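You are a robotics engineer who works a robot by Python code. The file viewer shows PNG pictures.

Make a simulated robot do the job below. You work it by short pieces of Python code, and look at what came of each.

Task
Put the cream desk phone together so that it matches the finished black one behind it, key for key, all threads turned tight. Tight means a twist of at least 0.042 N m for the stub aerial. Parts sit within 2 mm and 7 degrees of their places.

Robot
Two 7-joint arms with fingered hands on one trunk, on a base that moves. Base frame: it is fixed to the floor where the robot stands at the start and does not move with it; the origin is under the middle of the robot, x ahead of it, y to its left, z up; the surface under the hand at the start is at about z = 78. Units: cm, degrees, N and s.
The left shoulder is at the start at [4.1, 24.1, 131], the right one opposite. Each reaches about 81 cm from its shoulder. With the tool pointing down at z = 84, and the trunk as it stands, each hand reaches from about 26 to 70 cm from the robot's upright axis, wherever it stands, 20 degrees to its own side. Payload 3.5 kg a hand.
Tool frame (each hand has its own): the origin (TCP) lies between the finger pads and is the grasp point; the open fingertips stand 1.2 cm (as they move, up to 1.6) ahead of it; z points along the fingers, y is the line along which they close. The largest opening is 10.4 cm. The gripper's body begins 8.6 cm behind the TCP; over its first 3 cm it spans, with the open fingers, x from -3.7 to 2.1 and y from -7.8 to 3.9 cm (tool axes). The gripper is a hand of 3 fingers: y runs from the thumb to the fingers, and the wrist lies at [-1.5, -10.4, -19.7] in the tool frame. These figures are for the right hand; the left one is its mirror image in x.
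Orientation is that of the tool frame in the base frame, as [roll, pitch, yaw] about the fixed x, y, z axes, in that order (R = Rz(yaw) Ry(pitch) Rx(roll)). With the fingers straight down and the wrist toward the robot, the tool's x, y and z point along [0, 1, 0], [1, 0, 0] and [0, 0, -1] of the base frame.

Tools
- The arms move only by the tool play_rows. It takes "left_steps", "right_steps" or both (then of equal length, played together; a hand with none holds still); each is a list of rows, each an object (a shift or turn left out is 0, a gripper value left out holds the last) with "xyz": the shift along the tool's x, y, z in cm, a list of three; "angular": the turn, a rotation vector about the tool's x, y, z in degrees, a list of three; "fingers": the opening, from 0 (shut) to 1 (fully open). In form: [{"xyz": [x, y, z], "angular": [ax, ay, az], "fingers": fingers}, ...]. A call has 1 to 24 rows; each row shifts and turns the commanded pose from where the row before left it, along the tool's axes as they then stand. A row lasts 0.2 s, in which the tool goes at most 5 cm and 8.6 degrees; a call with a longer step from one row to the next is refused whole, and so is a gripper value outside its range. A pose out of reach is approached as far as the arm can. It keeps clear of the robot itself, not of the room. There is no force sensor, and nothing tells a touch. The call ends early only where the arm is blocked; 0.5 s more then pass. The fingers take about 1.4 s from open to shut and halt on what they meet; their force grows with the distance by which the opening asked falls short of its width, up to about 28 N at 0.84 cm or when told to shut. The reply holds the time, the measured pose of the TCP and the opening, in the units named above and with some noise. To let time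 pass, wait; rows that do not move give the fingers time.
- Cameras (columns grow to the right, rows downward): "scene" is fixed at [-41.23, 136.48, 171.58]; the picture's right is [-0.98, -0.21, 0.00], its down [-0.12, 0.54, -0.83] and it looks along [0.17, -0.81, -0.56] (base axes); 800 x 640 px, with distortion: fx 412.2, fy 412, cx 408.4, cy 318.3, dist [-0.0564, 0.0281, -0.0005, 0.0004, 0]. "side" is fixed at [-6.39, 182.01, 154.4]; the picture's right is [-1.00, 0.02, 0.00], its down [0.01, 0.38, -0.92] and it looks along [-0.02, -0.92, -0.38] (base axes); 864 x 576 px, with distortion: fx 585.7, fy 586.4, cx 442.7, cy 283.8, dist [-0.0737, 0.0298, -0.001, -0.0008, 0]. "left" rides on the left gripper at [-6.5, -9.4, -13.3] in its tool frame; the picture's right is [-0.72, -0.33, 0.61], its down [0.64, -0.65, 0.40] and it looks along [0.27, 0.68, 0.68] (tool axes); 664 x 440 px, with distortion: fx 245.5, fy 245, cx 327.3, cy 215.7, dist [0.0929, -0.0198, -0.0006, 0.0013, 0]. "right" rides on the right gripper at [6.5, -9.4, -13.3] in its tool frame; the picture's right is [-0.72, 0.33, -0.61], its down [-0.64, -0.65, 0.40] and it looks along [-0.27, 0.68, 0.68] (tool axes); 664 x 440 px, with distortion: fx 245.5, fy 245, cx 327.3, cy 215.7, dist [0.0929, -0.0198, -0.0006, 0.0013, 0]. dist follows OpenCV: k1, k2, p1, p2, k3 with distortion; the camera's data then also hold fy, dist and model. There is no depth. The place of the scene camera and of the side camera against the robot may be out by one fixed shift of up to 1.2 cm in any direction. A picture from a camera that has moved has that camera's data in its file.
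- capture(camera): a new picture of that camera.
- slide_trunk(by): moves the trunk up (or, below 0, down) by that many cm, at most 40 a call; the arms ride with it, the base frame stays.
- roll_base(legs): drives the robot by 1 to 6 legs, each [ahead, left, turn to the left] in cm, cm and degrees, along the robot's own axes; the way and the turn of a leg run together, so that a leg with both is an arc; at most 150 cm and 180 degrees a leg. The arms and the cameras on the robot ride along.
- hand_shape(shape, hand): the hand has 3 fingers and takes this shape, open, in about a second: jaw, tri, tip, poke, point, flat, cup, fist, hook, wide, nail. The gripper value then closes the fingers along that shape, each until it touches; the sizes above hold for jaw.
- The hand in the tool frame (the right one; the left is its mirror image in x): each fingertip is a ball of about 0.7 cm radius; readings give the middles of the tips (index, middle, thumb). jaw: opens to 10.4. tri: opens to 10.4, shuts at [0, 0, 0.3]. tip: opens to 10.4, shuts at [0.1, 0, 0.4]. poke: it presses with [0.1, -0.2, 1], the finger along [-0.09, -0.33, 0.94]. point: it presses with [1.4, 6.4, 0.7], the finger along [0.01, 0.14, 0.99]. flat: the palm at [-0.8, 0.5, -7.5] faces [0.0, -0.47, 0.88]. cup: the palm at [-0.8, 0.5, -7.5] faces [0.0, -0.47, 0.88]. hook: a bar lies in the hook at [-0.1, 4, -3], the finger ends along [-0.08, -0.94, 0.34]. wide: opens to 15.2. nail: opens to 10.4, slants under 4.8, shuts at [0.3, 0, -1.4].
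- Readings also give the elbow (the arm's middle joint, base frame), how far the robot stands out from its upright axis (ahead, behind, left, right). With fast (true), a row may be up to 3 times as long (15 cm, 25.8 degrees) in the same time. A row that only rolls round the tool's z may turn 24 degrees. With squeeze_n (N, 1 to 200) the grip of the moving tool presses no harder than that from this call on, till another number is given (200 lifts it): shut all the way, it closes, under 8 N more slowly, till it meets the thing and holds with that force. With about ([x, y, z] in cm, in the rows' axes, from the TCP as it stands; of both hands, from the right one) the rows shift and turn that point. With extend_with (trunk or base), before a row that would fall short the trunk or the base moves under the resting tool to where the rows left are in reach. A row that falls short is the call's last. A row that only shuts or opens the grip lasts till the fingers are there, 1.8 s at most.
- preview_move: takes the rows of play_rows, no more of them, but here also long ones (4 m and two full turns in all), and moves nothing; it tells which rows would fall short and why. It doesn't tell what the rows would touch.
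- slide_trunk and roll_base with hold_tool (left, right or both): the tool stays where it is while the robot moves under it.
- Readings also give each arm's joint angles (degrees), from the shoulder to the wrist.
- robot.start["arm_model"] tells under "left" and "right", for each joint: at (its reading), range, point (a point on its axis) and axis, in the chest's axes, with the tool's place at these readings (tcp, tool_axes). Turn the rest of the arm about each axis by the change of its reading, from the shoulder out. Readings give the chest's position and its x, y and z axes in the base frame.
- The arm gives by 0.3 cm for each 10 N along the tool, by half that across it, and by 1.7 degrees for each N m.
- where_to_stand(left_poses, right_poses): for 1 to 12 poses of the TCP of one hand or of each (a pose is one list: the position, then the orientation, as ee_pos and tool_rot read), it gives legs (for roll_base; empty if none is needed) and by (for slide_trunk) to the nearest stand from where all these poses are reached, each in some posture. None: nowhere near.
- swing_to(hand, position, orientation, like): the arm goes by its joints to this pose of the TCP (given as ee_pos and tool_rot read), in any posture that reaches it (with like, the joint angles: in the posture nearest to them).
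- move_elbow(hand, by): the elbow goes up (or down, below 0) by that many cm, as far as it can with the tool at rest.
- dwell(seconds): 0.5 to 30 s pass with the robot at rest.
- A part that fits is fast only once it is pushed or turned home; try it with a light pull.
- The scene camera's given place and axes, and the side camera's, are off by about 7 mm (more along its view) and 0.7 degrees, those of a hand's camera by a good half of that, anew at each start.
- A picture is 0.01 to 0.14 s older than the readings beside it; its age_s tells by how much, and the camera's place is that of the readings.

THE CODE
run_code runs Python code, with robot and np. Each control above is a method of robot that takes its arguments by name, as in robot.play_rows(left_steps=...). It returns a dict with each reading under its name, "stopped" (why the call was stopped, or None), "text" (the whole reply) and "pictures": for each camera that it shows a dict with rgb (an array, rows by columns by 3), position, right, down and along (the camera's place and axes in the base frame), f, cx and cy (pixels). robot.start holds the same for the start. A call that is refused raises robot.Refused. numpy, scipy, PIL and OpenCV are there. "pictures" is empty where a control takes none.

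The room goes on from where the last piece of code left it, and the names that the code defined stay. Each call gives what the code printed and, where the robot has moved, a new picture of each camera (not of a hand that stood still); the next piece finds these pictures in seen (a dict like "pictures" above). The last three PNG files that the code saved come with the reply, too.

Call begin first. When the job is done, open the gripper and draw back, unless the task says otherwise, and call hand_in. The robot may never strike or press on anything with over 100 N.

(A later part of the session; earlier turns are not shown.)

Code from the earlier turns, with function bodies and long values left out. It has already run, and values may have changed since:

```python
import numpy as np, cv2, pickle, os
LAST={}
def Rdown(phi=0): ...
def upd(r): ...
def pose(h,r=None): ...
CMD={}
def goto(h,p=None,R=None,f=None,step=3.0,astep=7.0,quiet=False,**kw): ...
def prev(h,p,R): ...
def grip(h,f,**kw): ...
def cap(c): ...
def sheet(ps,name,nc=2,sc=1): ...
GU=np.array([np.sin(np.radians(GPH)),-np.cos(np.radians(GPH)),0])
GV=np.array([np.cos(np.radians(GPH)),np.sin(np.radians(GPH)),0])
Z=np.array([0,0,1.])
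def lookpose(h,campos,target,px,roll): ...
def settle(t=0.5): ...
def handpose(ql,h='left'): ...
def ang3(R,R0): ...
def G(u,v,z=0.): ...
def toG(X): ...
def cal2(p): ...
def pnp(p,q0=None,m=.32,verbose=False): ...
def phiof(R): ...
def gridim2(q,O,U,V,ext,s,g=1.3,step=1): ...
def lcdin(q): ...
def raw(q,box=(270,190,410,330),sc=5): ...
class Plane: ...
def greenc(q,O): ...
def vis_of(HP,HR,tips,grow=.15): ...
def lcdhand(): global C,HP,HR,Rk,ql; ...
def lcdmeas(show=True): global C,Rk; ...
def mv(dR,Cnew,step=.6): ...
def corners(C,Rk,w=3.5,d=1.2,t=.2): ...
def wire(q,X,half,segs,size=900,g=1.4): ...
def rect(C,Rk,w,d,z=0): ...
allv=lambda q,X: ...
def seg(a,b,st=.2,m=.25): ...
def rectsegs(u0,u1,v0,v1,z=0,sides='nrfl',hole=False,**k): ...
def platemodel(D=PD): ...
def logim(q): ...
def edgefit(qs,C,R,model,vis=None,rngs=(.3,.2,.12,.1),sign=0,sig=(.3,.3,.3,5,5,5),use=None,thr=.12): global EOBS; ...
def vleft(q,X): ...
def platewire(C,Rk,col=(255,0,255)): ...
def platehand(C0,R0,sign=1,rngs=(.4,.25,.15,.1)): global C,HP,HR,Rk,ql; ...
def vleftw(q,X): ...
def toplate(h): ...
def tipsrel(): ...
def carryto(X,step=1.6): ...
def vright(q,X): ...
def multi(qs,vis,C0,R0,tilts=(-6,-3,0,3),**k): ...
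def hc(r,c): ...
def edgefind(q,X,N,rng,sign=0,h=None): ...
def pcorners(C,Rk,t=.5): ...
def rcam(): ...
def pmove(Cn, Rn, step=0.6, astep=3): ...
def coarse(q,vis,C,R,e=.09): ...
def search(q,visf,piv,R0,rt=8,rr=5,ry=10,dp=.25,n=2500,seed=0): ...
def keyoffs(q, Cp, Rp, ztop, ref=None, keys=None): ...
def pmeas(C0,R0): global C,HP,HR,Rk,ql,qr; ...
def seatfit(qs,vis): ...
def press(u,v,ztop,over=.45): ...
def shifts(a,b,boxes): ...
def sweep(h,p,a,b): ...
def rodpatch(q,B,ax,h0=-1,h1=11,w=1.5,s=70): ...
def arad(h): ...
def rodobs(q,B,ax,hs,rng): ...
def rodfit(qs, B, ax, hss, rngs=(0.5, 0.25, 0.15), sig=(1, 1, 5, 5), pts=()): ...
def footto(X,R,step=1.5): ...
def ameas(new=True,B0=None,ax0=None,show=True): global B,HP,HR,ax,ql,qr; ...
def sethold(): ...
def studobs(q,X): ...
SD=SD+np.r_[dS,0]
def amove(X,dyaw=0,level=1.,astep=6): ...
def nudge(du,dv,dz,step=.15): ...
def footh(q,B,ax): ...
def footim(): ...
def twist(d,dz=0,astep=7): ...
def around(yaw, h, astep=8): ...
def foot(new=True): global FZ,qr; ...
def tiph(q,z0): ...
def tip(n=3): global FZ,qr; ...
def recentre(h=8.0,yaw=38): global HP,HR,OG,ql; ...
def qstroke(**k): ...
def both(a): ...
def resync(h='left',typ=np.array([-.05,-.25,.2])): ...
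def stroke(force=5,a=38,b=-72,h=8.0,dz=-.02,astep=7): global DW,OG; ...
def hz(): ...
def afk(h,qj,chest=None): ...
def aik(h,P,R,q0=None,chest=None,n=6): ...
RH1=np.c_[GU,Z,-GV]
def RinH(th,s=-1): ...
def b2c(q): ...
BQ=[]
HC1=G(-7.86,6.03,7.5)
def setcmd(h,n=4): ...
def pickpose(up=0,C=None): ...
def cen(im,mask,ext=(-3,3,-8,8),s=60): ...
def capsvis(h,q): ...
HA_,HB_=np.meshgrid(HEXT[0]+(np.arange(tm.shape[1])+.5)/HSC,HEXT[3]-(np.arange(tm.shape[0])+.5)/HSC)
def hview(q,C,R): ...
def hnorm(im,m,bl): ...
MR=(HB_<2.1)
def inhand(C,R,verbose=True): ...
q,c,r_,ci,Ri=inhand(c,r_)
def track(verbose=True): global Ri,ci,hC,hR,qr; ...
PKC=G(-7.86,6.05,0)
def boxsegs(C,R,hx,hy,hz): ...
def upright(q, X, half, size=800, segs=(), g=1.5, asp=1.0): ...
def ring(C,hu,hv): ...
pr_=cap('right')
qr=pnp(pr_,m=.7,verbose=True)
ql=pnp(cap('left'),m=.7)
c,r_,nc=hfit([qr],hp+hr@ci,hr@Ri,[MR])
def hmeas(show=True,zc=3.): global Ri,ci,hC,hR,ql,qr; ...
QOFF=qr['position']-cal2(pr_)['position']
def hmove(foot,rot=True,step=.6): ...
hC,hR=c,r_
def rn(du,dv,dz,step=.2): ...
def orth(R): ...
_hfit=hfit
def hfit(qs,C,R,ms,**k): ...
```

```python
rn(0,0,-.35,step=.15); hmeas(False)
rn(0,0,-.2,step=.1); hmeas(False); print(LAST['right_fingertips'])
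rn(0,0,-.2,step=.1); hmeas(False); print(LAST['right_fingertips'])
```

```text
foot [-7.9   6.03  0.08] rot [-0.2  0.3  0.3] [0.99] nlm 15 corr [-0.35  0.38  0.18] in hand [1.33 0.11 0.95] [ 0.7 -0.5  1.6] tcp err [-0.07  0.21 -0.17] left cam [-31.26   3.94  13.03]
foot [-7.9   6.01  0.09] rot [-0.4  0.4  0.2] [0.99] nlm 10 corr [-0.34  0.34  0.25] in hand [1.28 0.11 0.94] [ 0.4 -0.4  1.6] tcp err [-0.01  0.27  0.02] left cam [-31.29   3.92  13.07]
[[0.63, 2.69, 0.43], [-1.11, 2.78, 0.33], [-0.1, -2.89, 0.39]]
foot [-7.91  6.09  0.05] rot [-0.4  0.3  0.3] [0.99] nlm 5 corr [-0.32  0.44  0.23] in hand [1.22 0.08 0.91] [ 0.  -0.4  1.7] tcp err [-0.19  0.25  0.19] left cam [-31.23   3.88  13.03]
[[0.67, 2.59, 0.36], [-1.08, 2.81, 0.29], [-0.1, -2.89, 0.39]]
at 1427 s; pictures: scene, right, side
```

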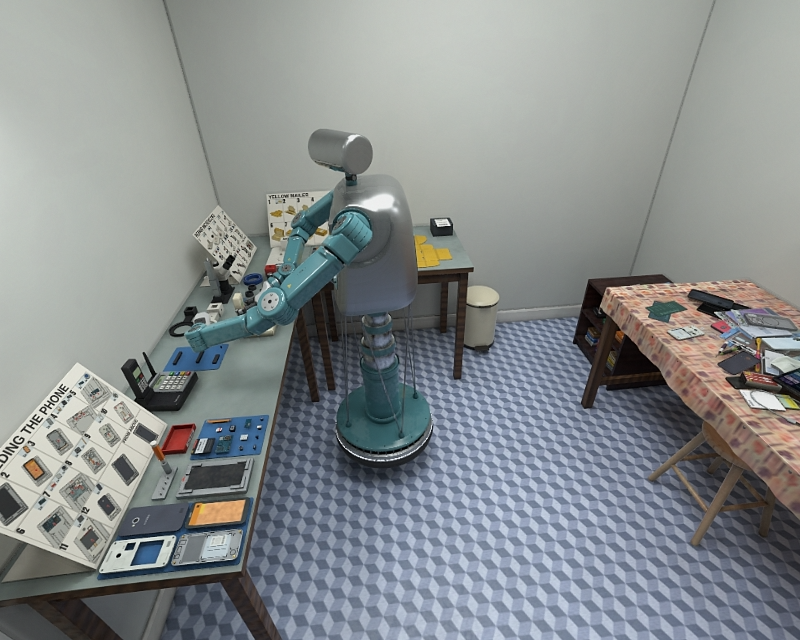

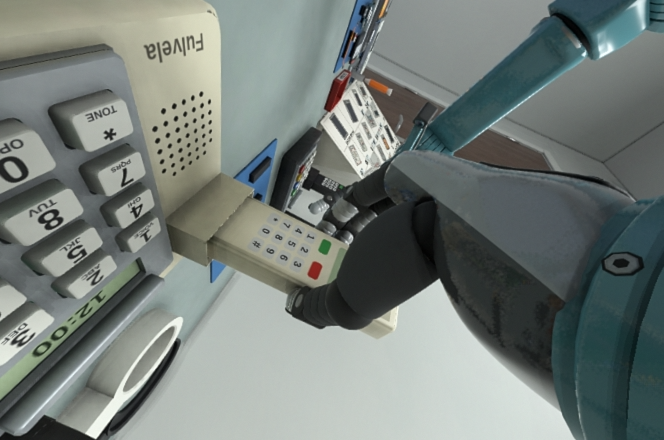

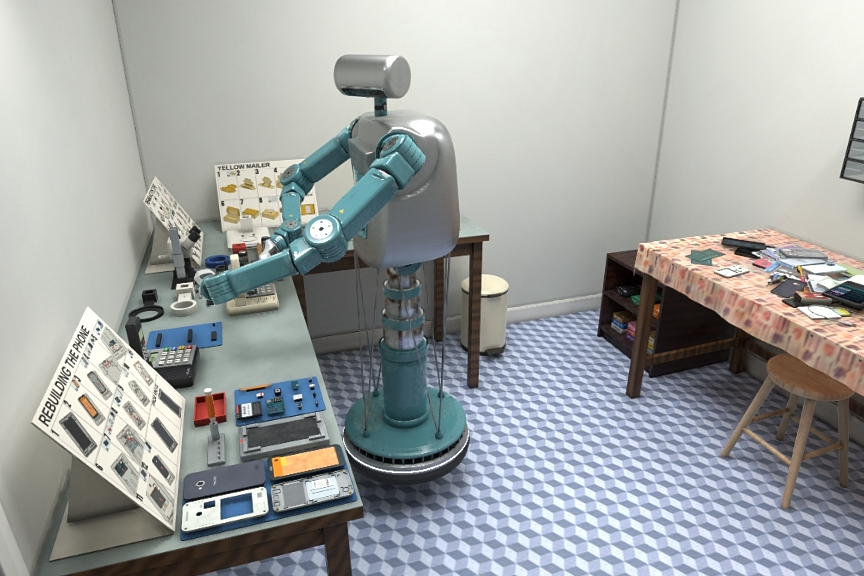

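```python
rn(0,0,.3,step=.1); hmeas(False)
grip('right',.46,squeeze_n=8); settle(); grip('right',.66); settle(); hmeas(False)
P0,R0=CMD['right']; goto('right',P0-4*R0[:,2],step=1); goto('right',P0-7*R0[:,2]+[0,0,5]-2*GU,step=1.5); settle()
qr=pnp(cap('right'),m=.7); ql=pnp(cap('left'),m=.7)
c,r_,nc=hfit([qr],HC1,RH1,[MR]); print(qr['nlm'],'foot',toG(c-7.5*r_[:,1]).round(2),ang3(r_,RH1).round(1),nc)
```

```text
foot [-7.9   6.01  0.08] rot [-0.2  0.6  0.2] [0.99] nlm 15 corr [-0.35  0.37  0.21] in hand [1.3  0.08 0.93] [ 0.6 -0.3  1.5] tcp err [-0.1   0.31 -0.05] left cam [-31.29   3.92  13.07]
foot [-7.87  6.    0.08] rot [-0.5  0.5  0.2] [0.99] nlm 15 corr [-0.35  0.36  0.18] in hand [1.24 0.07 0.93] [ 0.3 -0.4  1.5] tcp err [ 0.06  0.27 -0.13] left cam [-31.27   3.92  13.05]
right at [46.73 18.47 91.51] err [-0.09  0.18  0.03] [-0.2  0.  -0.2] gap 6.7 t 1432.6
right at [43.5  19.48 97.64] err [-0.05  0.22  0.11] [-0.2  0.  -0.2] gap 6.7 t 1434.0
5 foot [-7.91  6.16 -0.07] [-0.5  0.7  0.1] [1.0]
at 1434 s; pictures: scene, right, side
```

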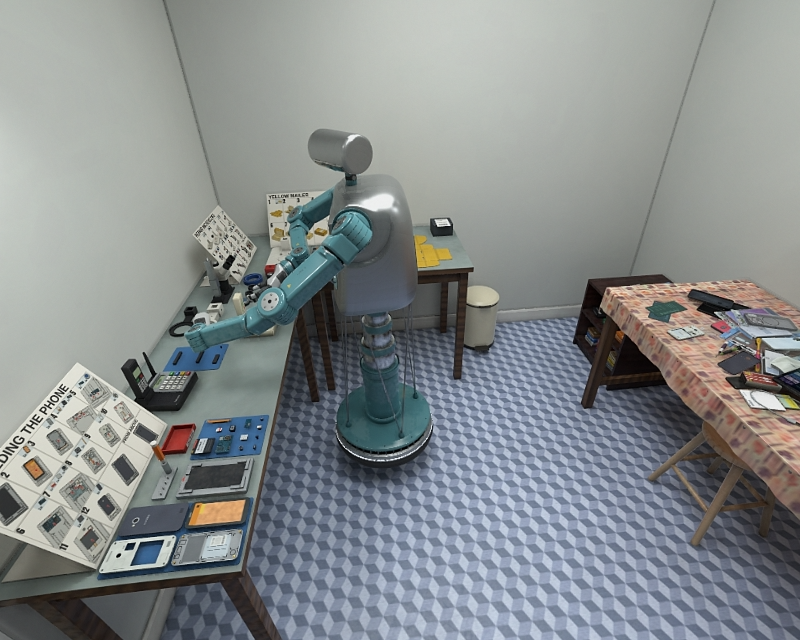

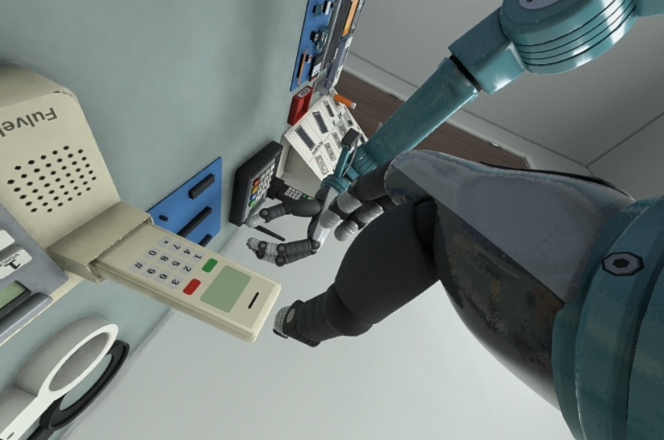

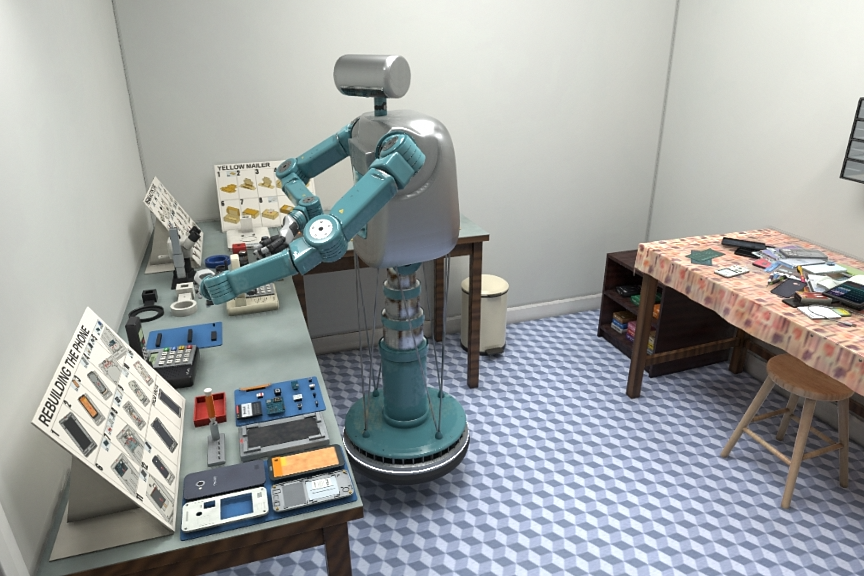

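```python
P0,R0=CMD['right']
T_=np.array([47,-8,103.]); print(prev('right',T_,R0)[:120])
goto('right',P0-2*GV+[0,0,5],quiet=True); goto('right',T_,R0); 
for b in BQ[:2]:
    P,R=handpose(b,'left'); print(toG(P).round(1),phiof(orth(R)))
goto('left',CMD['left'][0]-4*GU+[0,0,6],quiet=True)
print(prev('left',G(-22,-3,14),Rdown(10))[:120])
goto('left',G(-22,-3,14),Rdown(10)); settle()
```

```text
every row is in reach
right fingertips at the last pose, as now bent (base frame): [[45.7, -3.9, 102.3], [46.3, -3.7, 10
right at [ 46.97  -7.66 102.85] err [-0.03  0.34 -0.15] [-0.  -0.  -0.1] gap 6.73 t 1437.8
[-8.4 -5.6  7.2] 22.172197524954633
[ -2.8 -12.1   4.3] 47.1493441831142
every row is in reach
left fingertips at the last pose, as now bent (base frame): [[39.1, 30.4, 94.6], [38.7, 32.0, 94.6
left at [37.54 30.62 95.  ] err [ 0.03 -0.02 -0.05] [ 0.1 -0.1 -0.2] gap 1.48 t 1441.6
at 1442 s; pictures: scene, right, left, side
```

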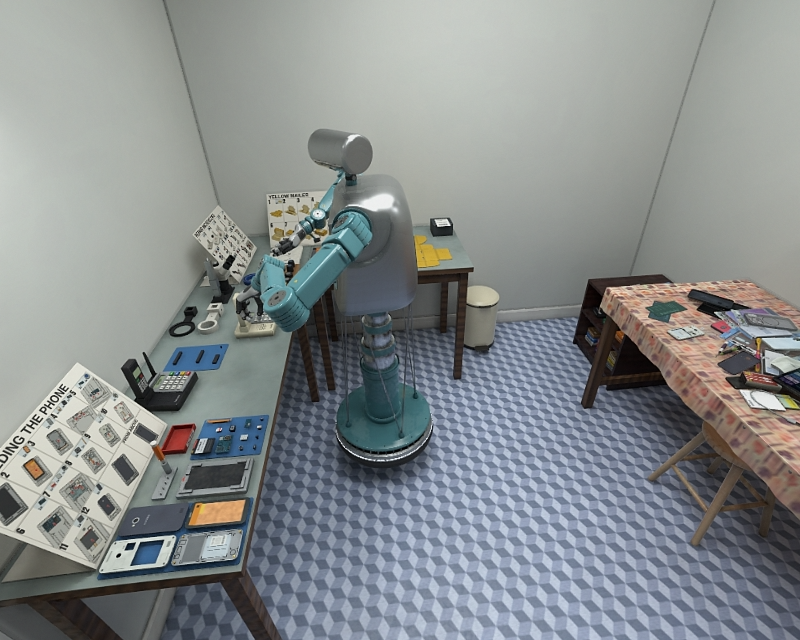

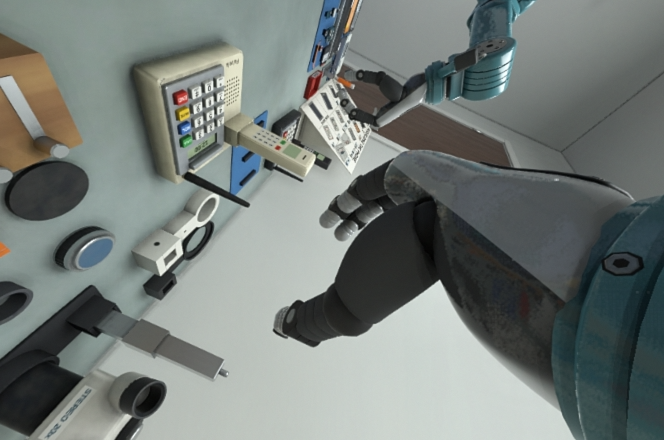

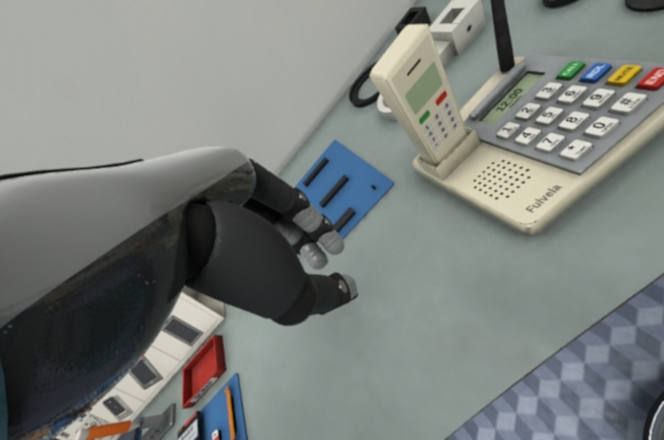

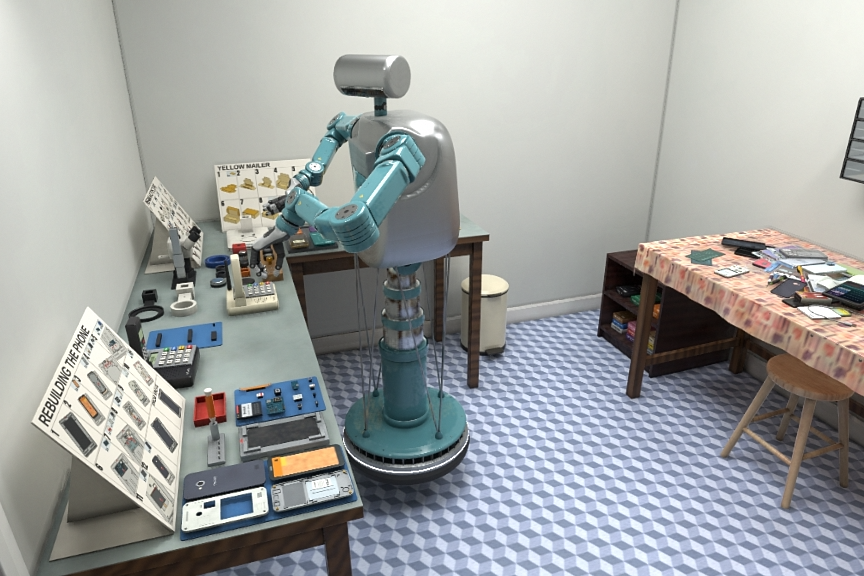

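```python
P,R=handpose(BQ[0],'left'); R=orth(R)
t=prev('left',P,R); print(t[:200])
if t.startswith('every row'):
    goto('left',G(-16,-7,10),R,quiet=True); goto('left',P+[.3,-.3,0],R,step=1.5); settle()
CQ=pnp(cap('left'),m=.7); print(CQ['nlm'],toG(CQ['position']),toG(BQ[0]['position']))
c,r_,nc=hfit([CQ],HC1,RH1,[(HB_<6.5)&(HA_>-.5)]); print('foot',toG(c-7.5*r_[:,1]).round(2),ang3(r_,RH1).round(1),nc)
sheet([gridim2(q,G(0,0,1.),GU,GV,(-11,6.5,-6,11),50,g=1.2) for q in (BQ[0],CQ)],'k.png',2)
sheet([gridim2(q,G(-7.86,4.9,0),GU,Z,(-4,4,-1,17),50,g=1.3) for q in (BQ[0],CQ)]+[gridim2(q,SD,GU,Z,(-4,4,-1,17),50,g=1.3) for q in (BQ[0],CQ)],'h.png',4)
```

```text
every row is in reach
left fingertips at the last pose, as now bent (base frame): [[40.8, 16.9, 87.8], [40.1, 18.5, 87.8], [37.7, 16.3, 87.9]]
left at [39.49 16.71 88.12] err [-0.04  0.15 -0.13] [ 0.2 -0.   0.1] gap 1.48 t 1444.9
24 [ -1.291 -13.982  19.567] [ -1.408 -14.038  19.584]
foot [-7.89  6.2  -0.14] [-0.5  0.3  0.4] [0.98]
at 1445 s; pictures: scene, left, side, k.png, h.png
```

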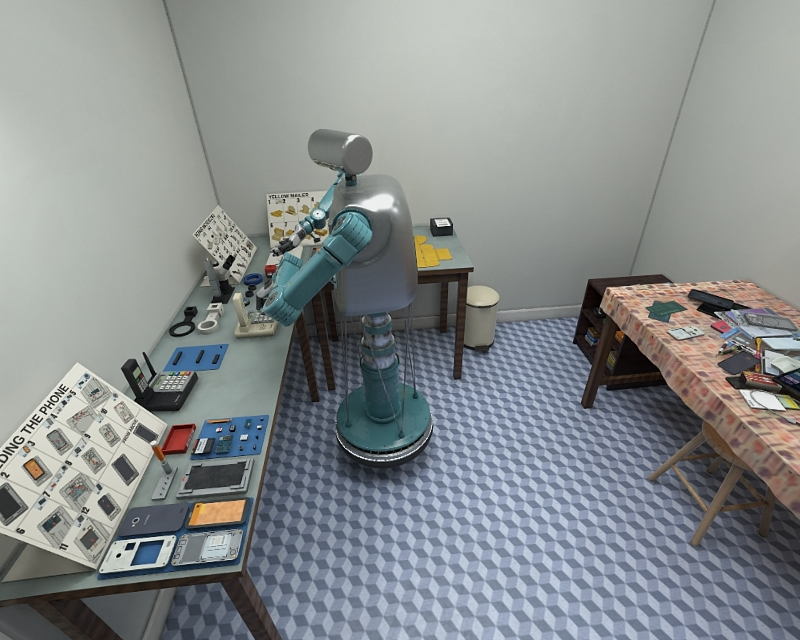

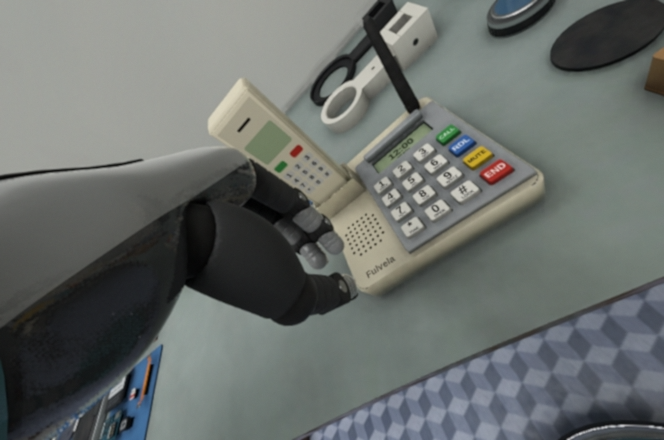

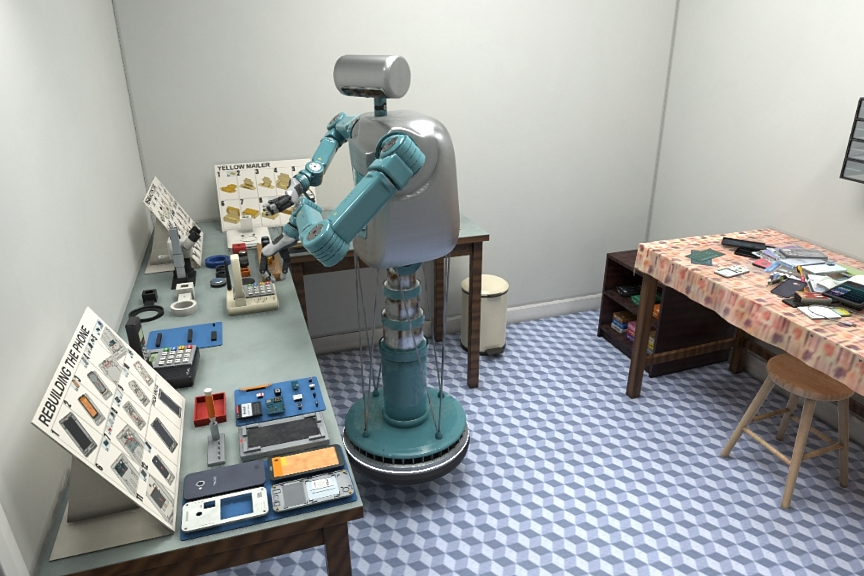

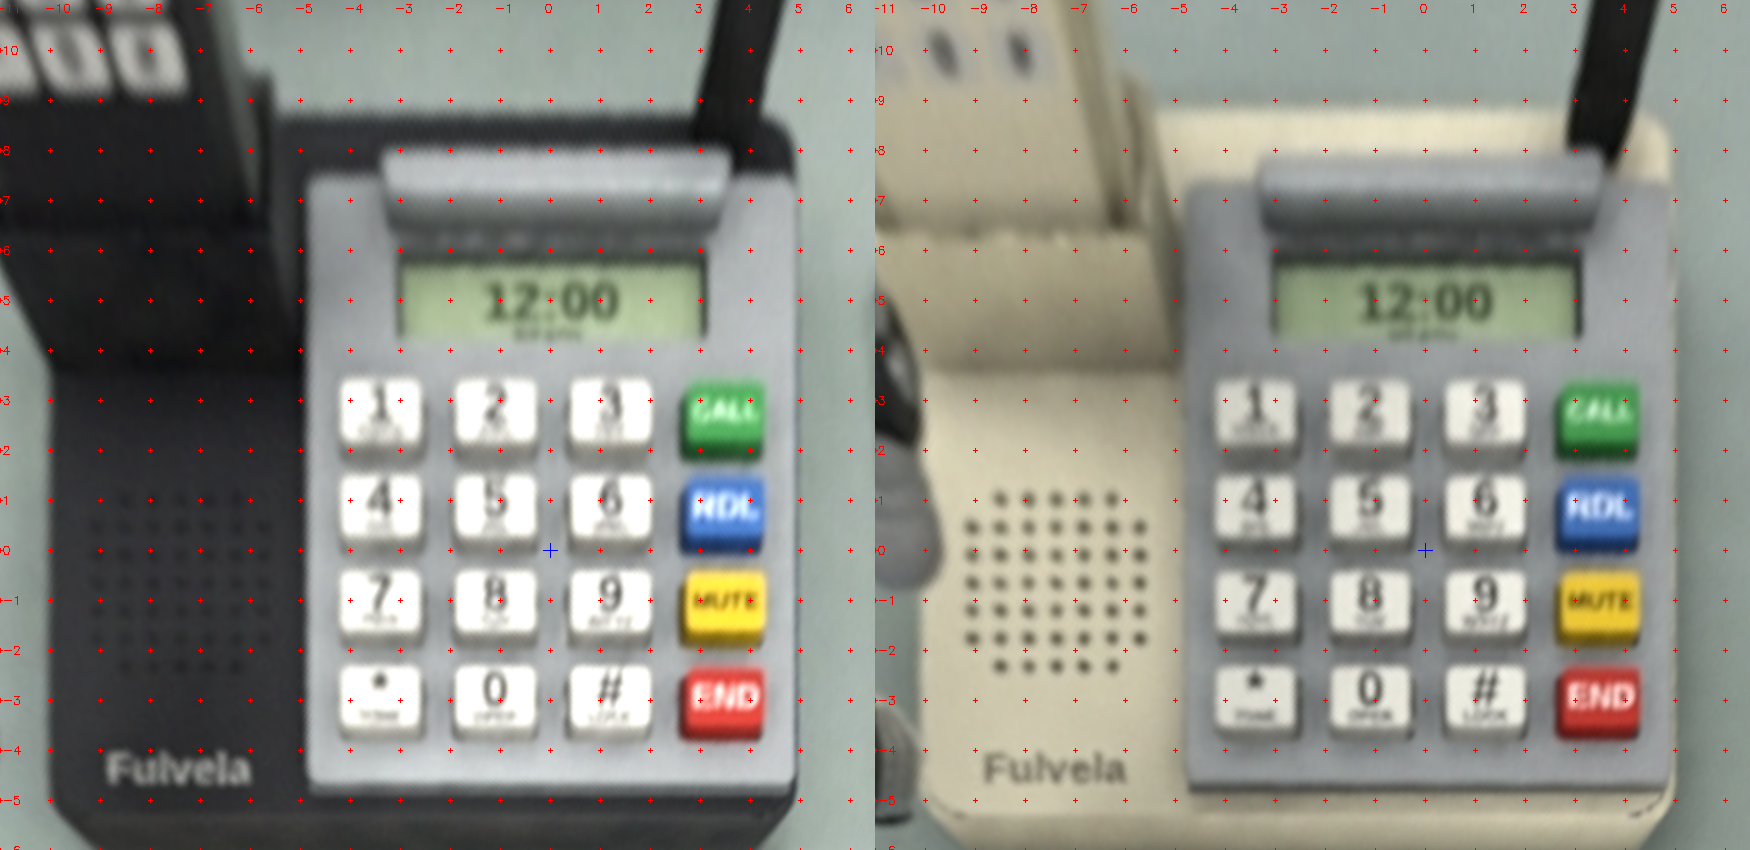

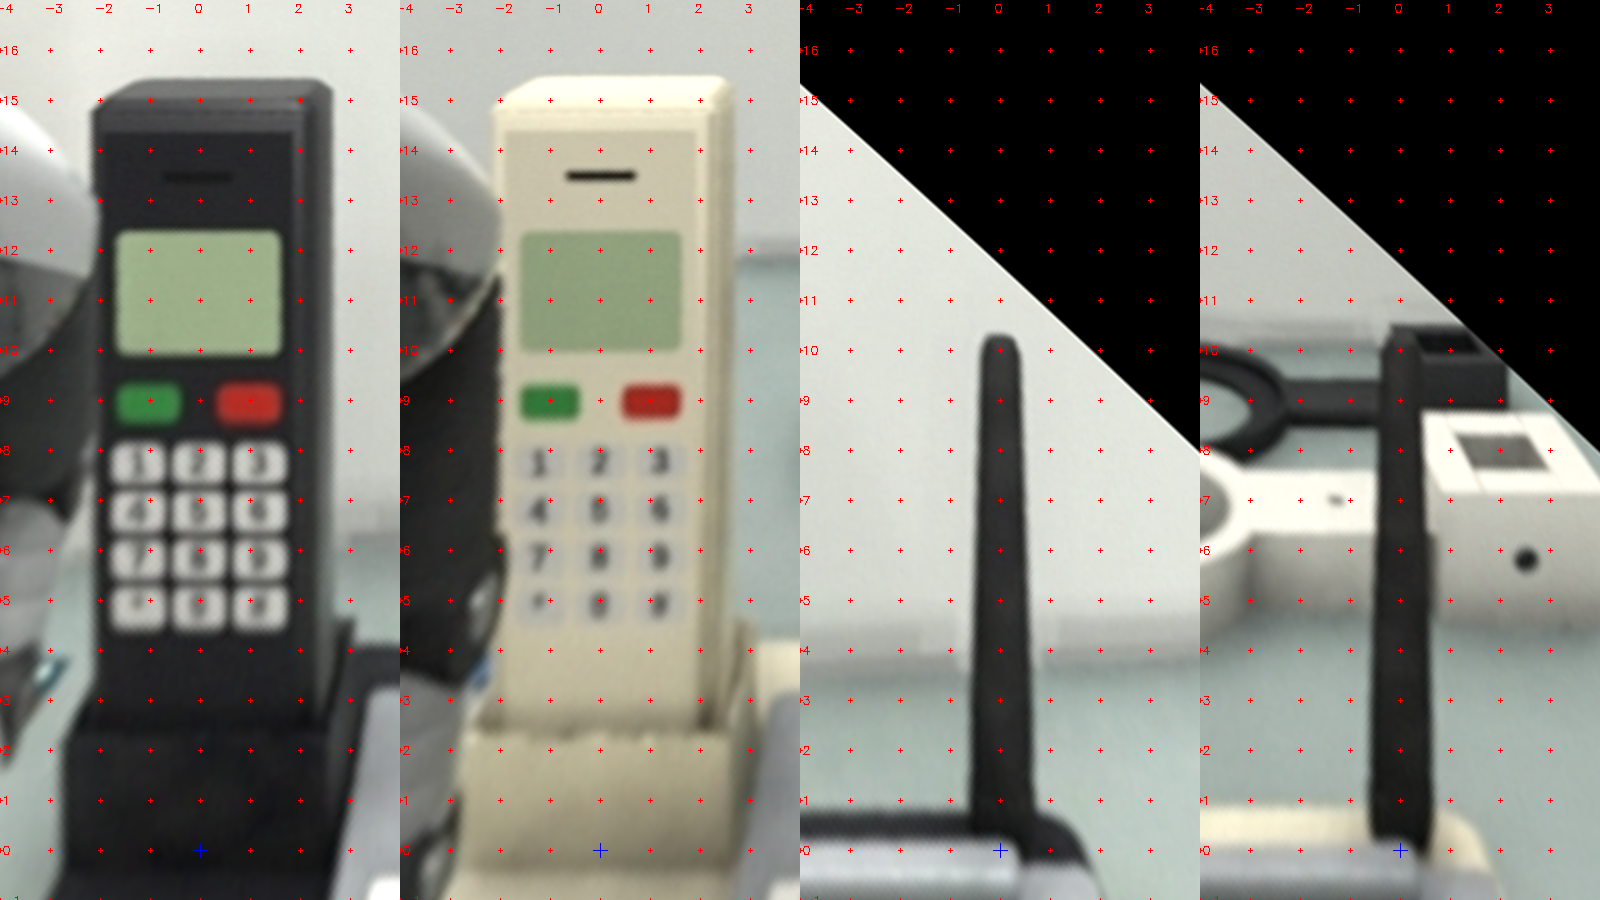

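```python
P,R=lookpose('left',G(-3,-14,14),G(3.5,9,5),(470,200),0)
print(toG(P).round(1)); t=prev('left',P,R); print(t[:250])
if t.startswith('every row') and toG(P)[1]<0 and toG(P)[2]>4:
    goto('left',P,R,step=1.5); settle()
CQ2=pnp(cap('left'),m=.7); print(CQ2['nlm'],toG(CQ2['position']))
qq=pnp(cap('right'),m=.7); print(qq['nlm'],toG(qq['position']))
def aim(q):
    d=q['position']-SD; d[2]=0; d/=np.linalg.norm(d); return gridim2(q,SD,np.cross(Z,d),Z,(-2,2,-1,12),65,g=1.3)
sheet([aim(q) for q in (BQ[0],BQ[2],BQ[3],CQ,CQ2,qq)],'h.png',6)
```

```text
[-7.8  0.8  8.6]
every row is in reach
left fingertips at the last pose, as now bent (base frame): [[47.0, 18.3, 90.3], [46.5, 19.9, 89.9], [44.5, 17.9, 88.4]]
24 [ -1.292 -13.981  19.567]
16 [ 27.014 -20.458  20.679]
at 1445 s; pictures: scene, side, h.png
```

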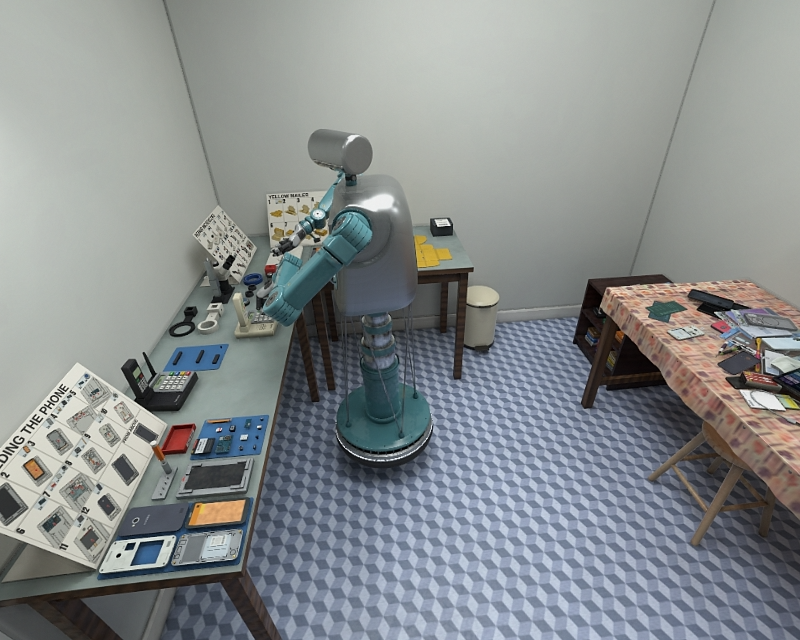

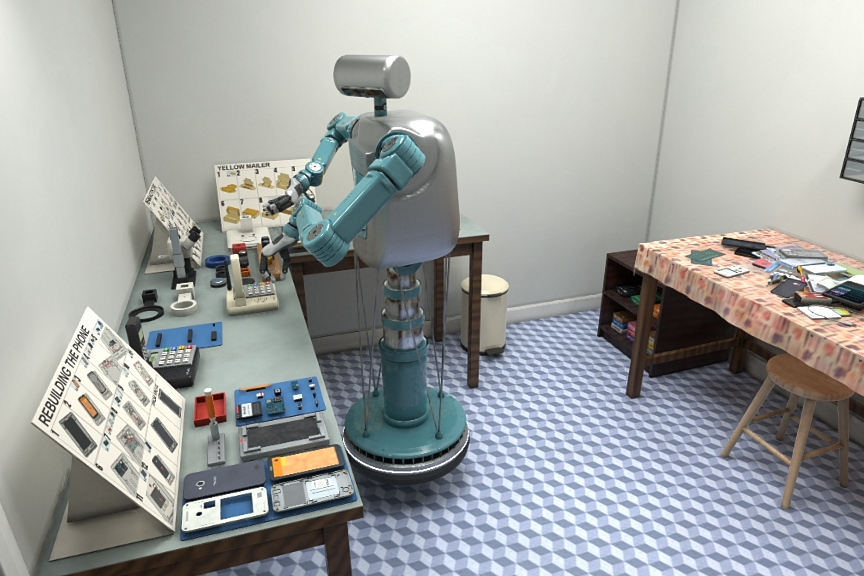

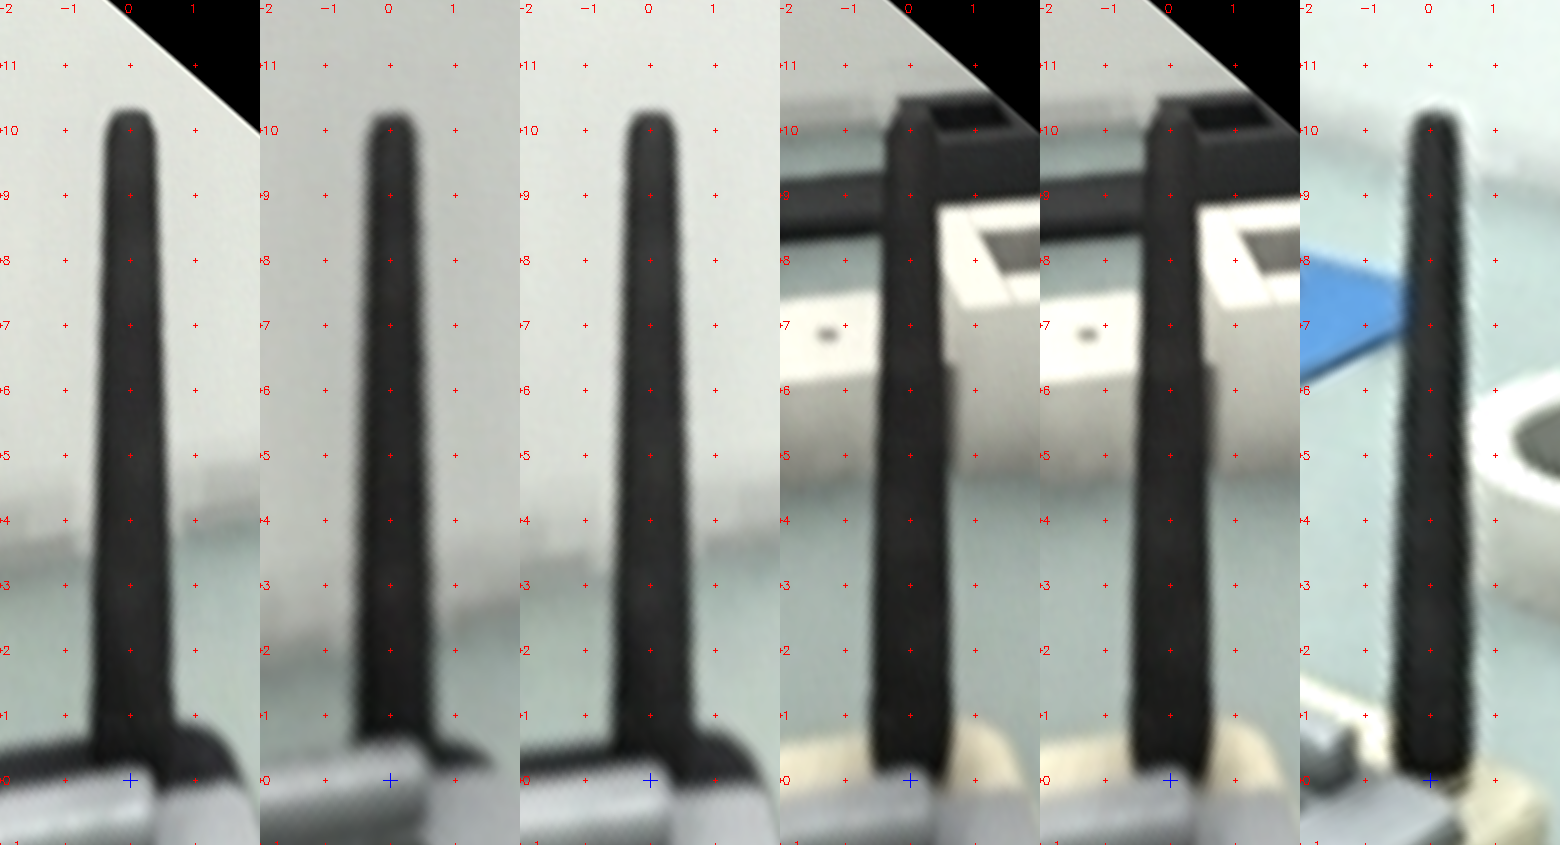

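```python
goto('left',G(-17,-8,12),Rdown(15),quiet=True)
print(prev('left',G(-27,-6,18),Rdown(5))[:100])
goto('left',G(-27,-6,18),Rdown(5))
grip('left',1.); grip('right',1.)
r=robot.dwell(seconds=3); upd(r)
a=pnp(cap('left'),m=.7); b=pnp(cap('right'),m=.7)
c,r_,nc=hfit([b],HC1,RH1,[HB_<6.5]); print(b['nlm'],'foot',toG(c-7.5*r_[:,1]).round(2),ang3(r_,RH1).round(1),nc)
print(toG(pose('left')[0]),toG(pose('right')[0]),LAST['left_finger_gap'],LAST['right_finger_gap'])
sheet([upright(b,G(-2.5,2,5),13,900,g=1.1)],'final.png',1)
```

```text
every row is in reach
left fingertips at the last pose, as now bent (base frame): [[34.6, 34.0, 98.6
left at [33.15 34.61 98.98] err [ 0.04  0.14 -0.07] [-0.3 -0.1 -0.1] gap 1.48 t 1448.0
16 foot [-8.25  6.24 -0.09] [-0.5  0.3  0.4] [0.93]
[-27.124  -5.953  17.919] [17.429 -5.797 21.819] 9.85 9.63
at 1462 s; pictures: scene, right, left, side, final.png
```

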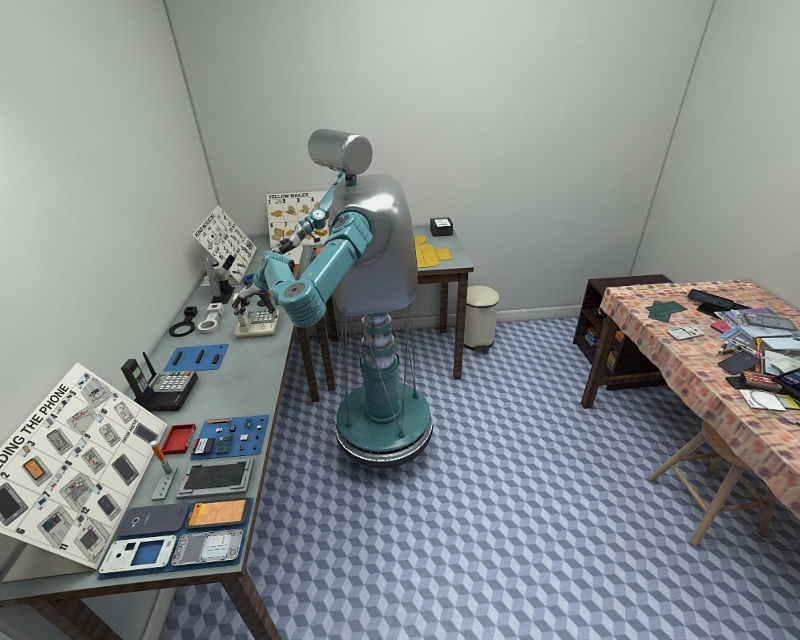

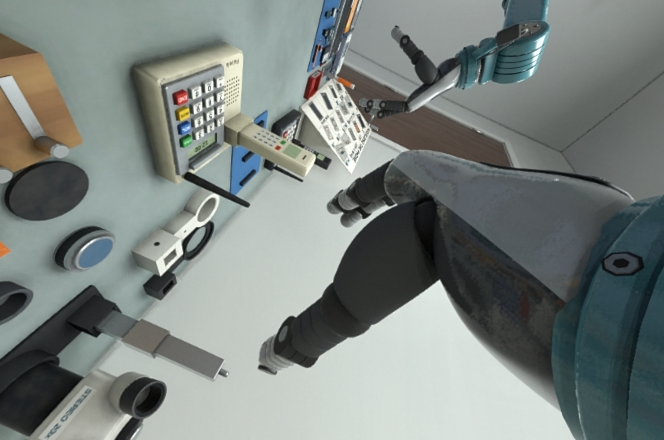

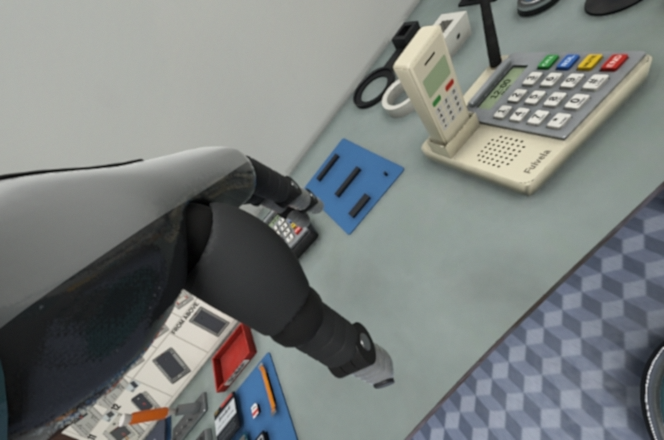

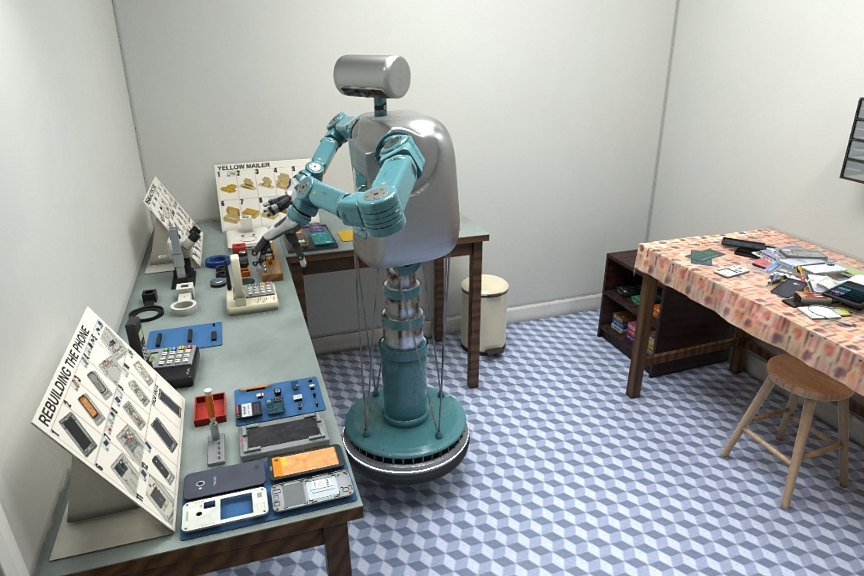

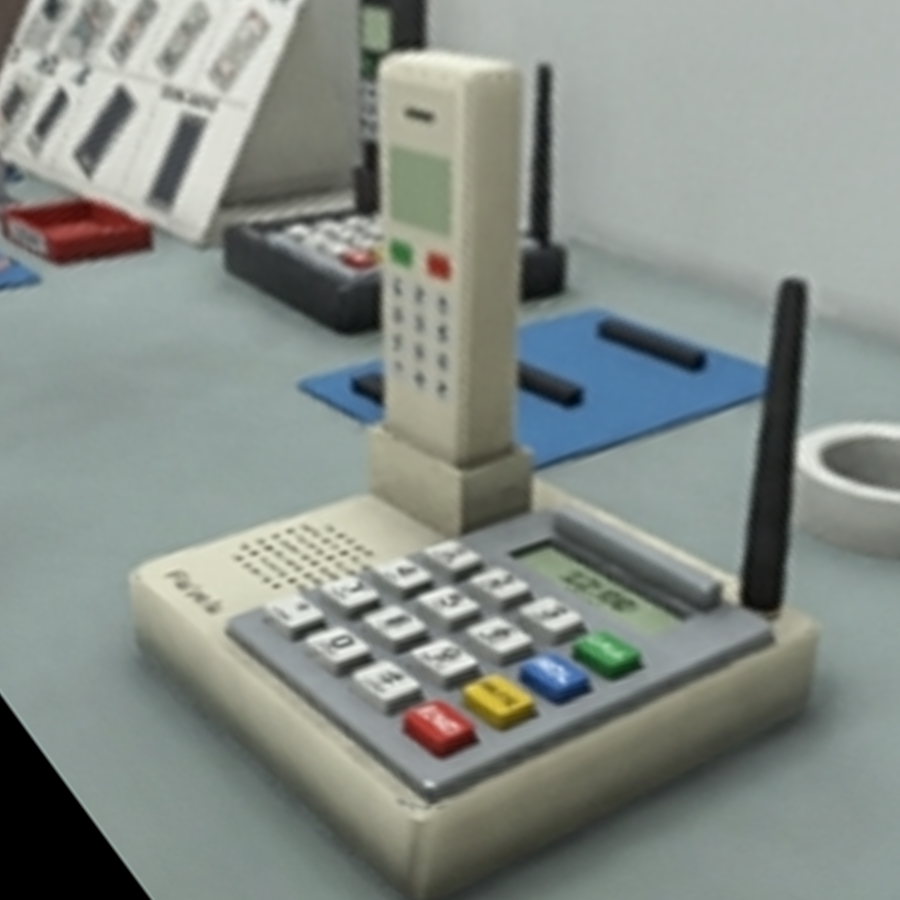

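Request:
hand_in()

```text
Handed in.
```

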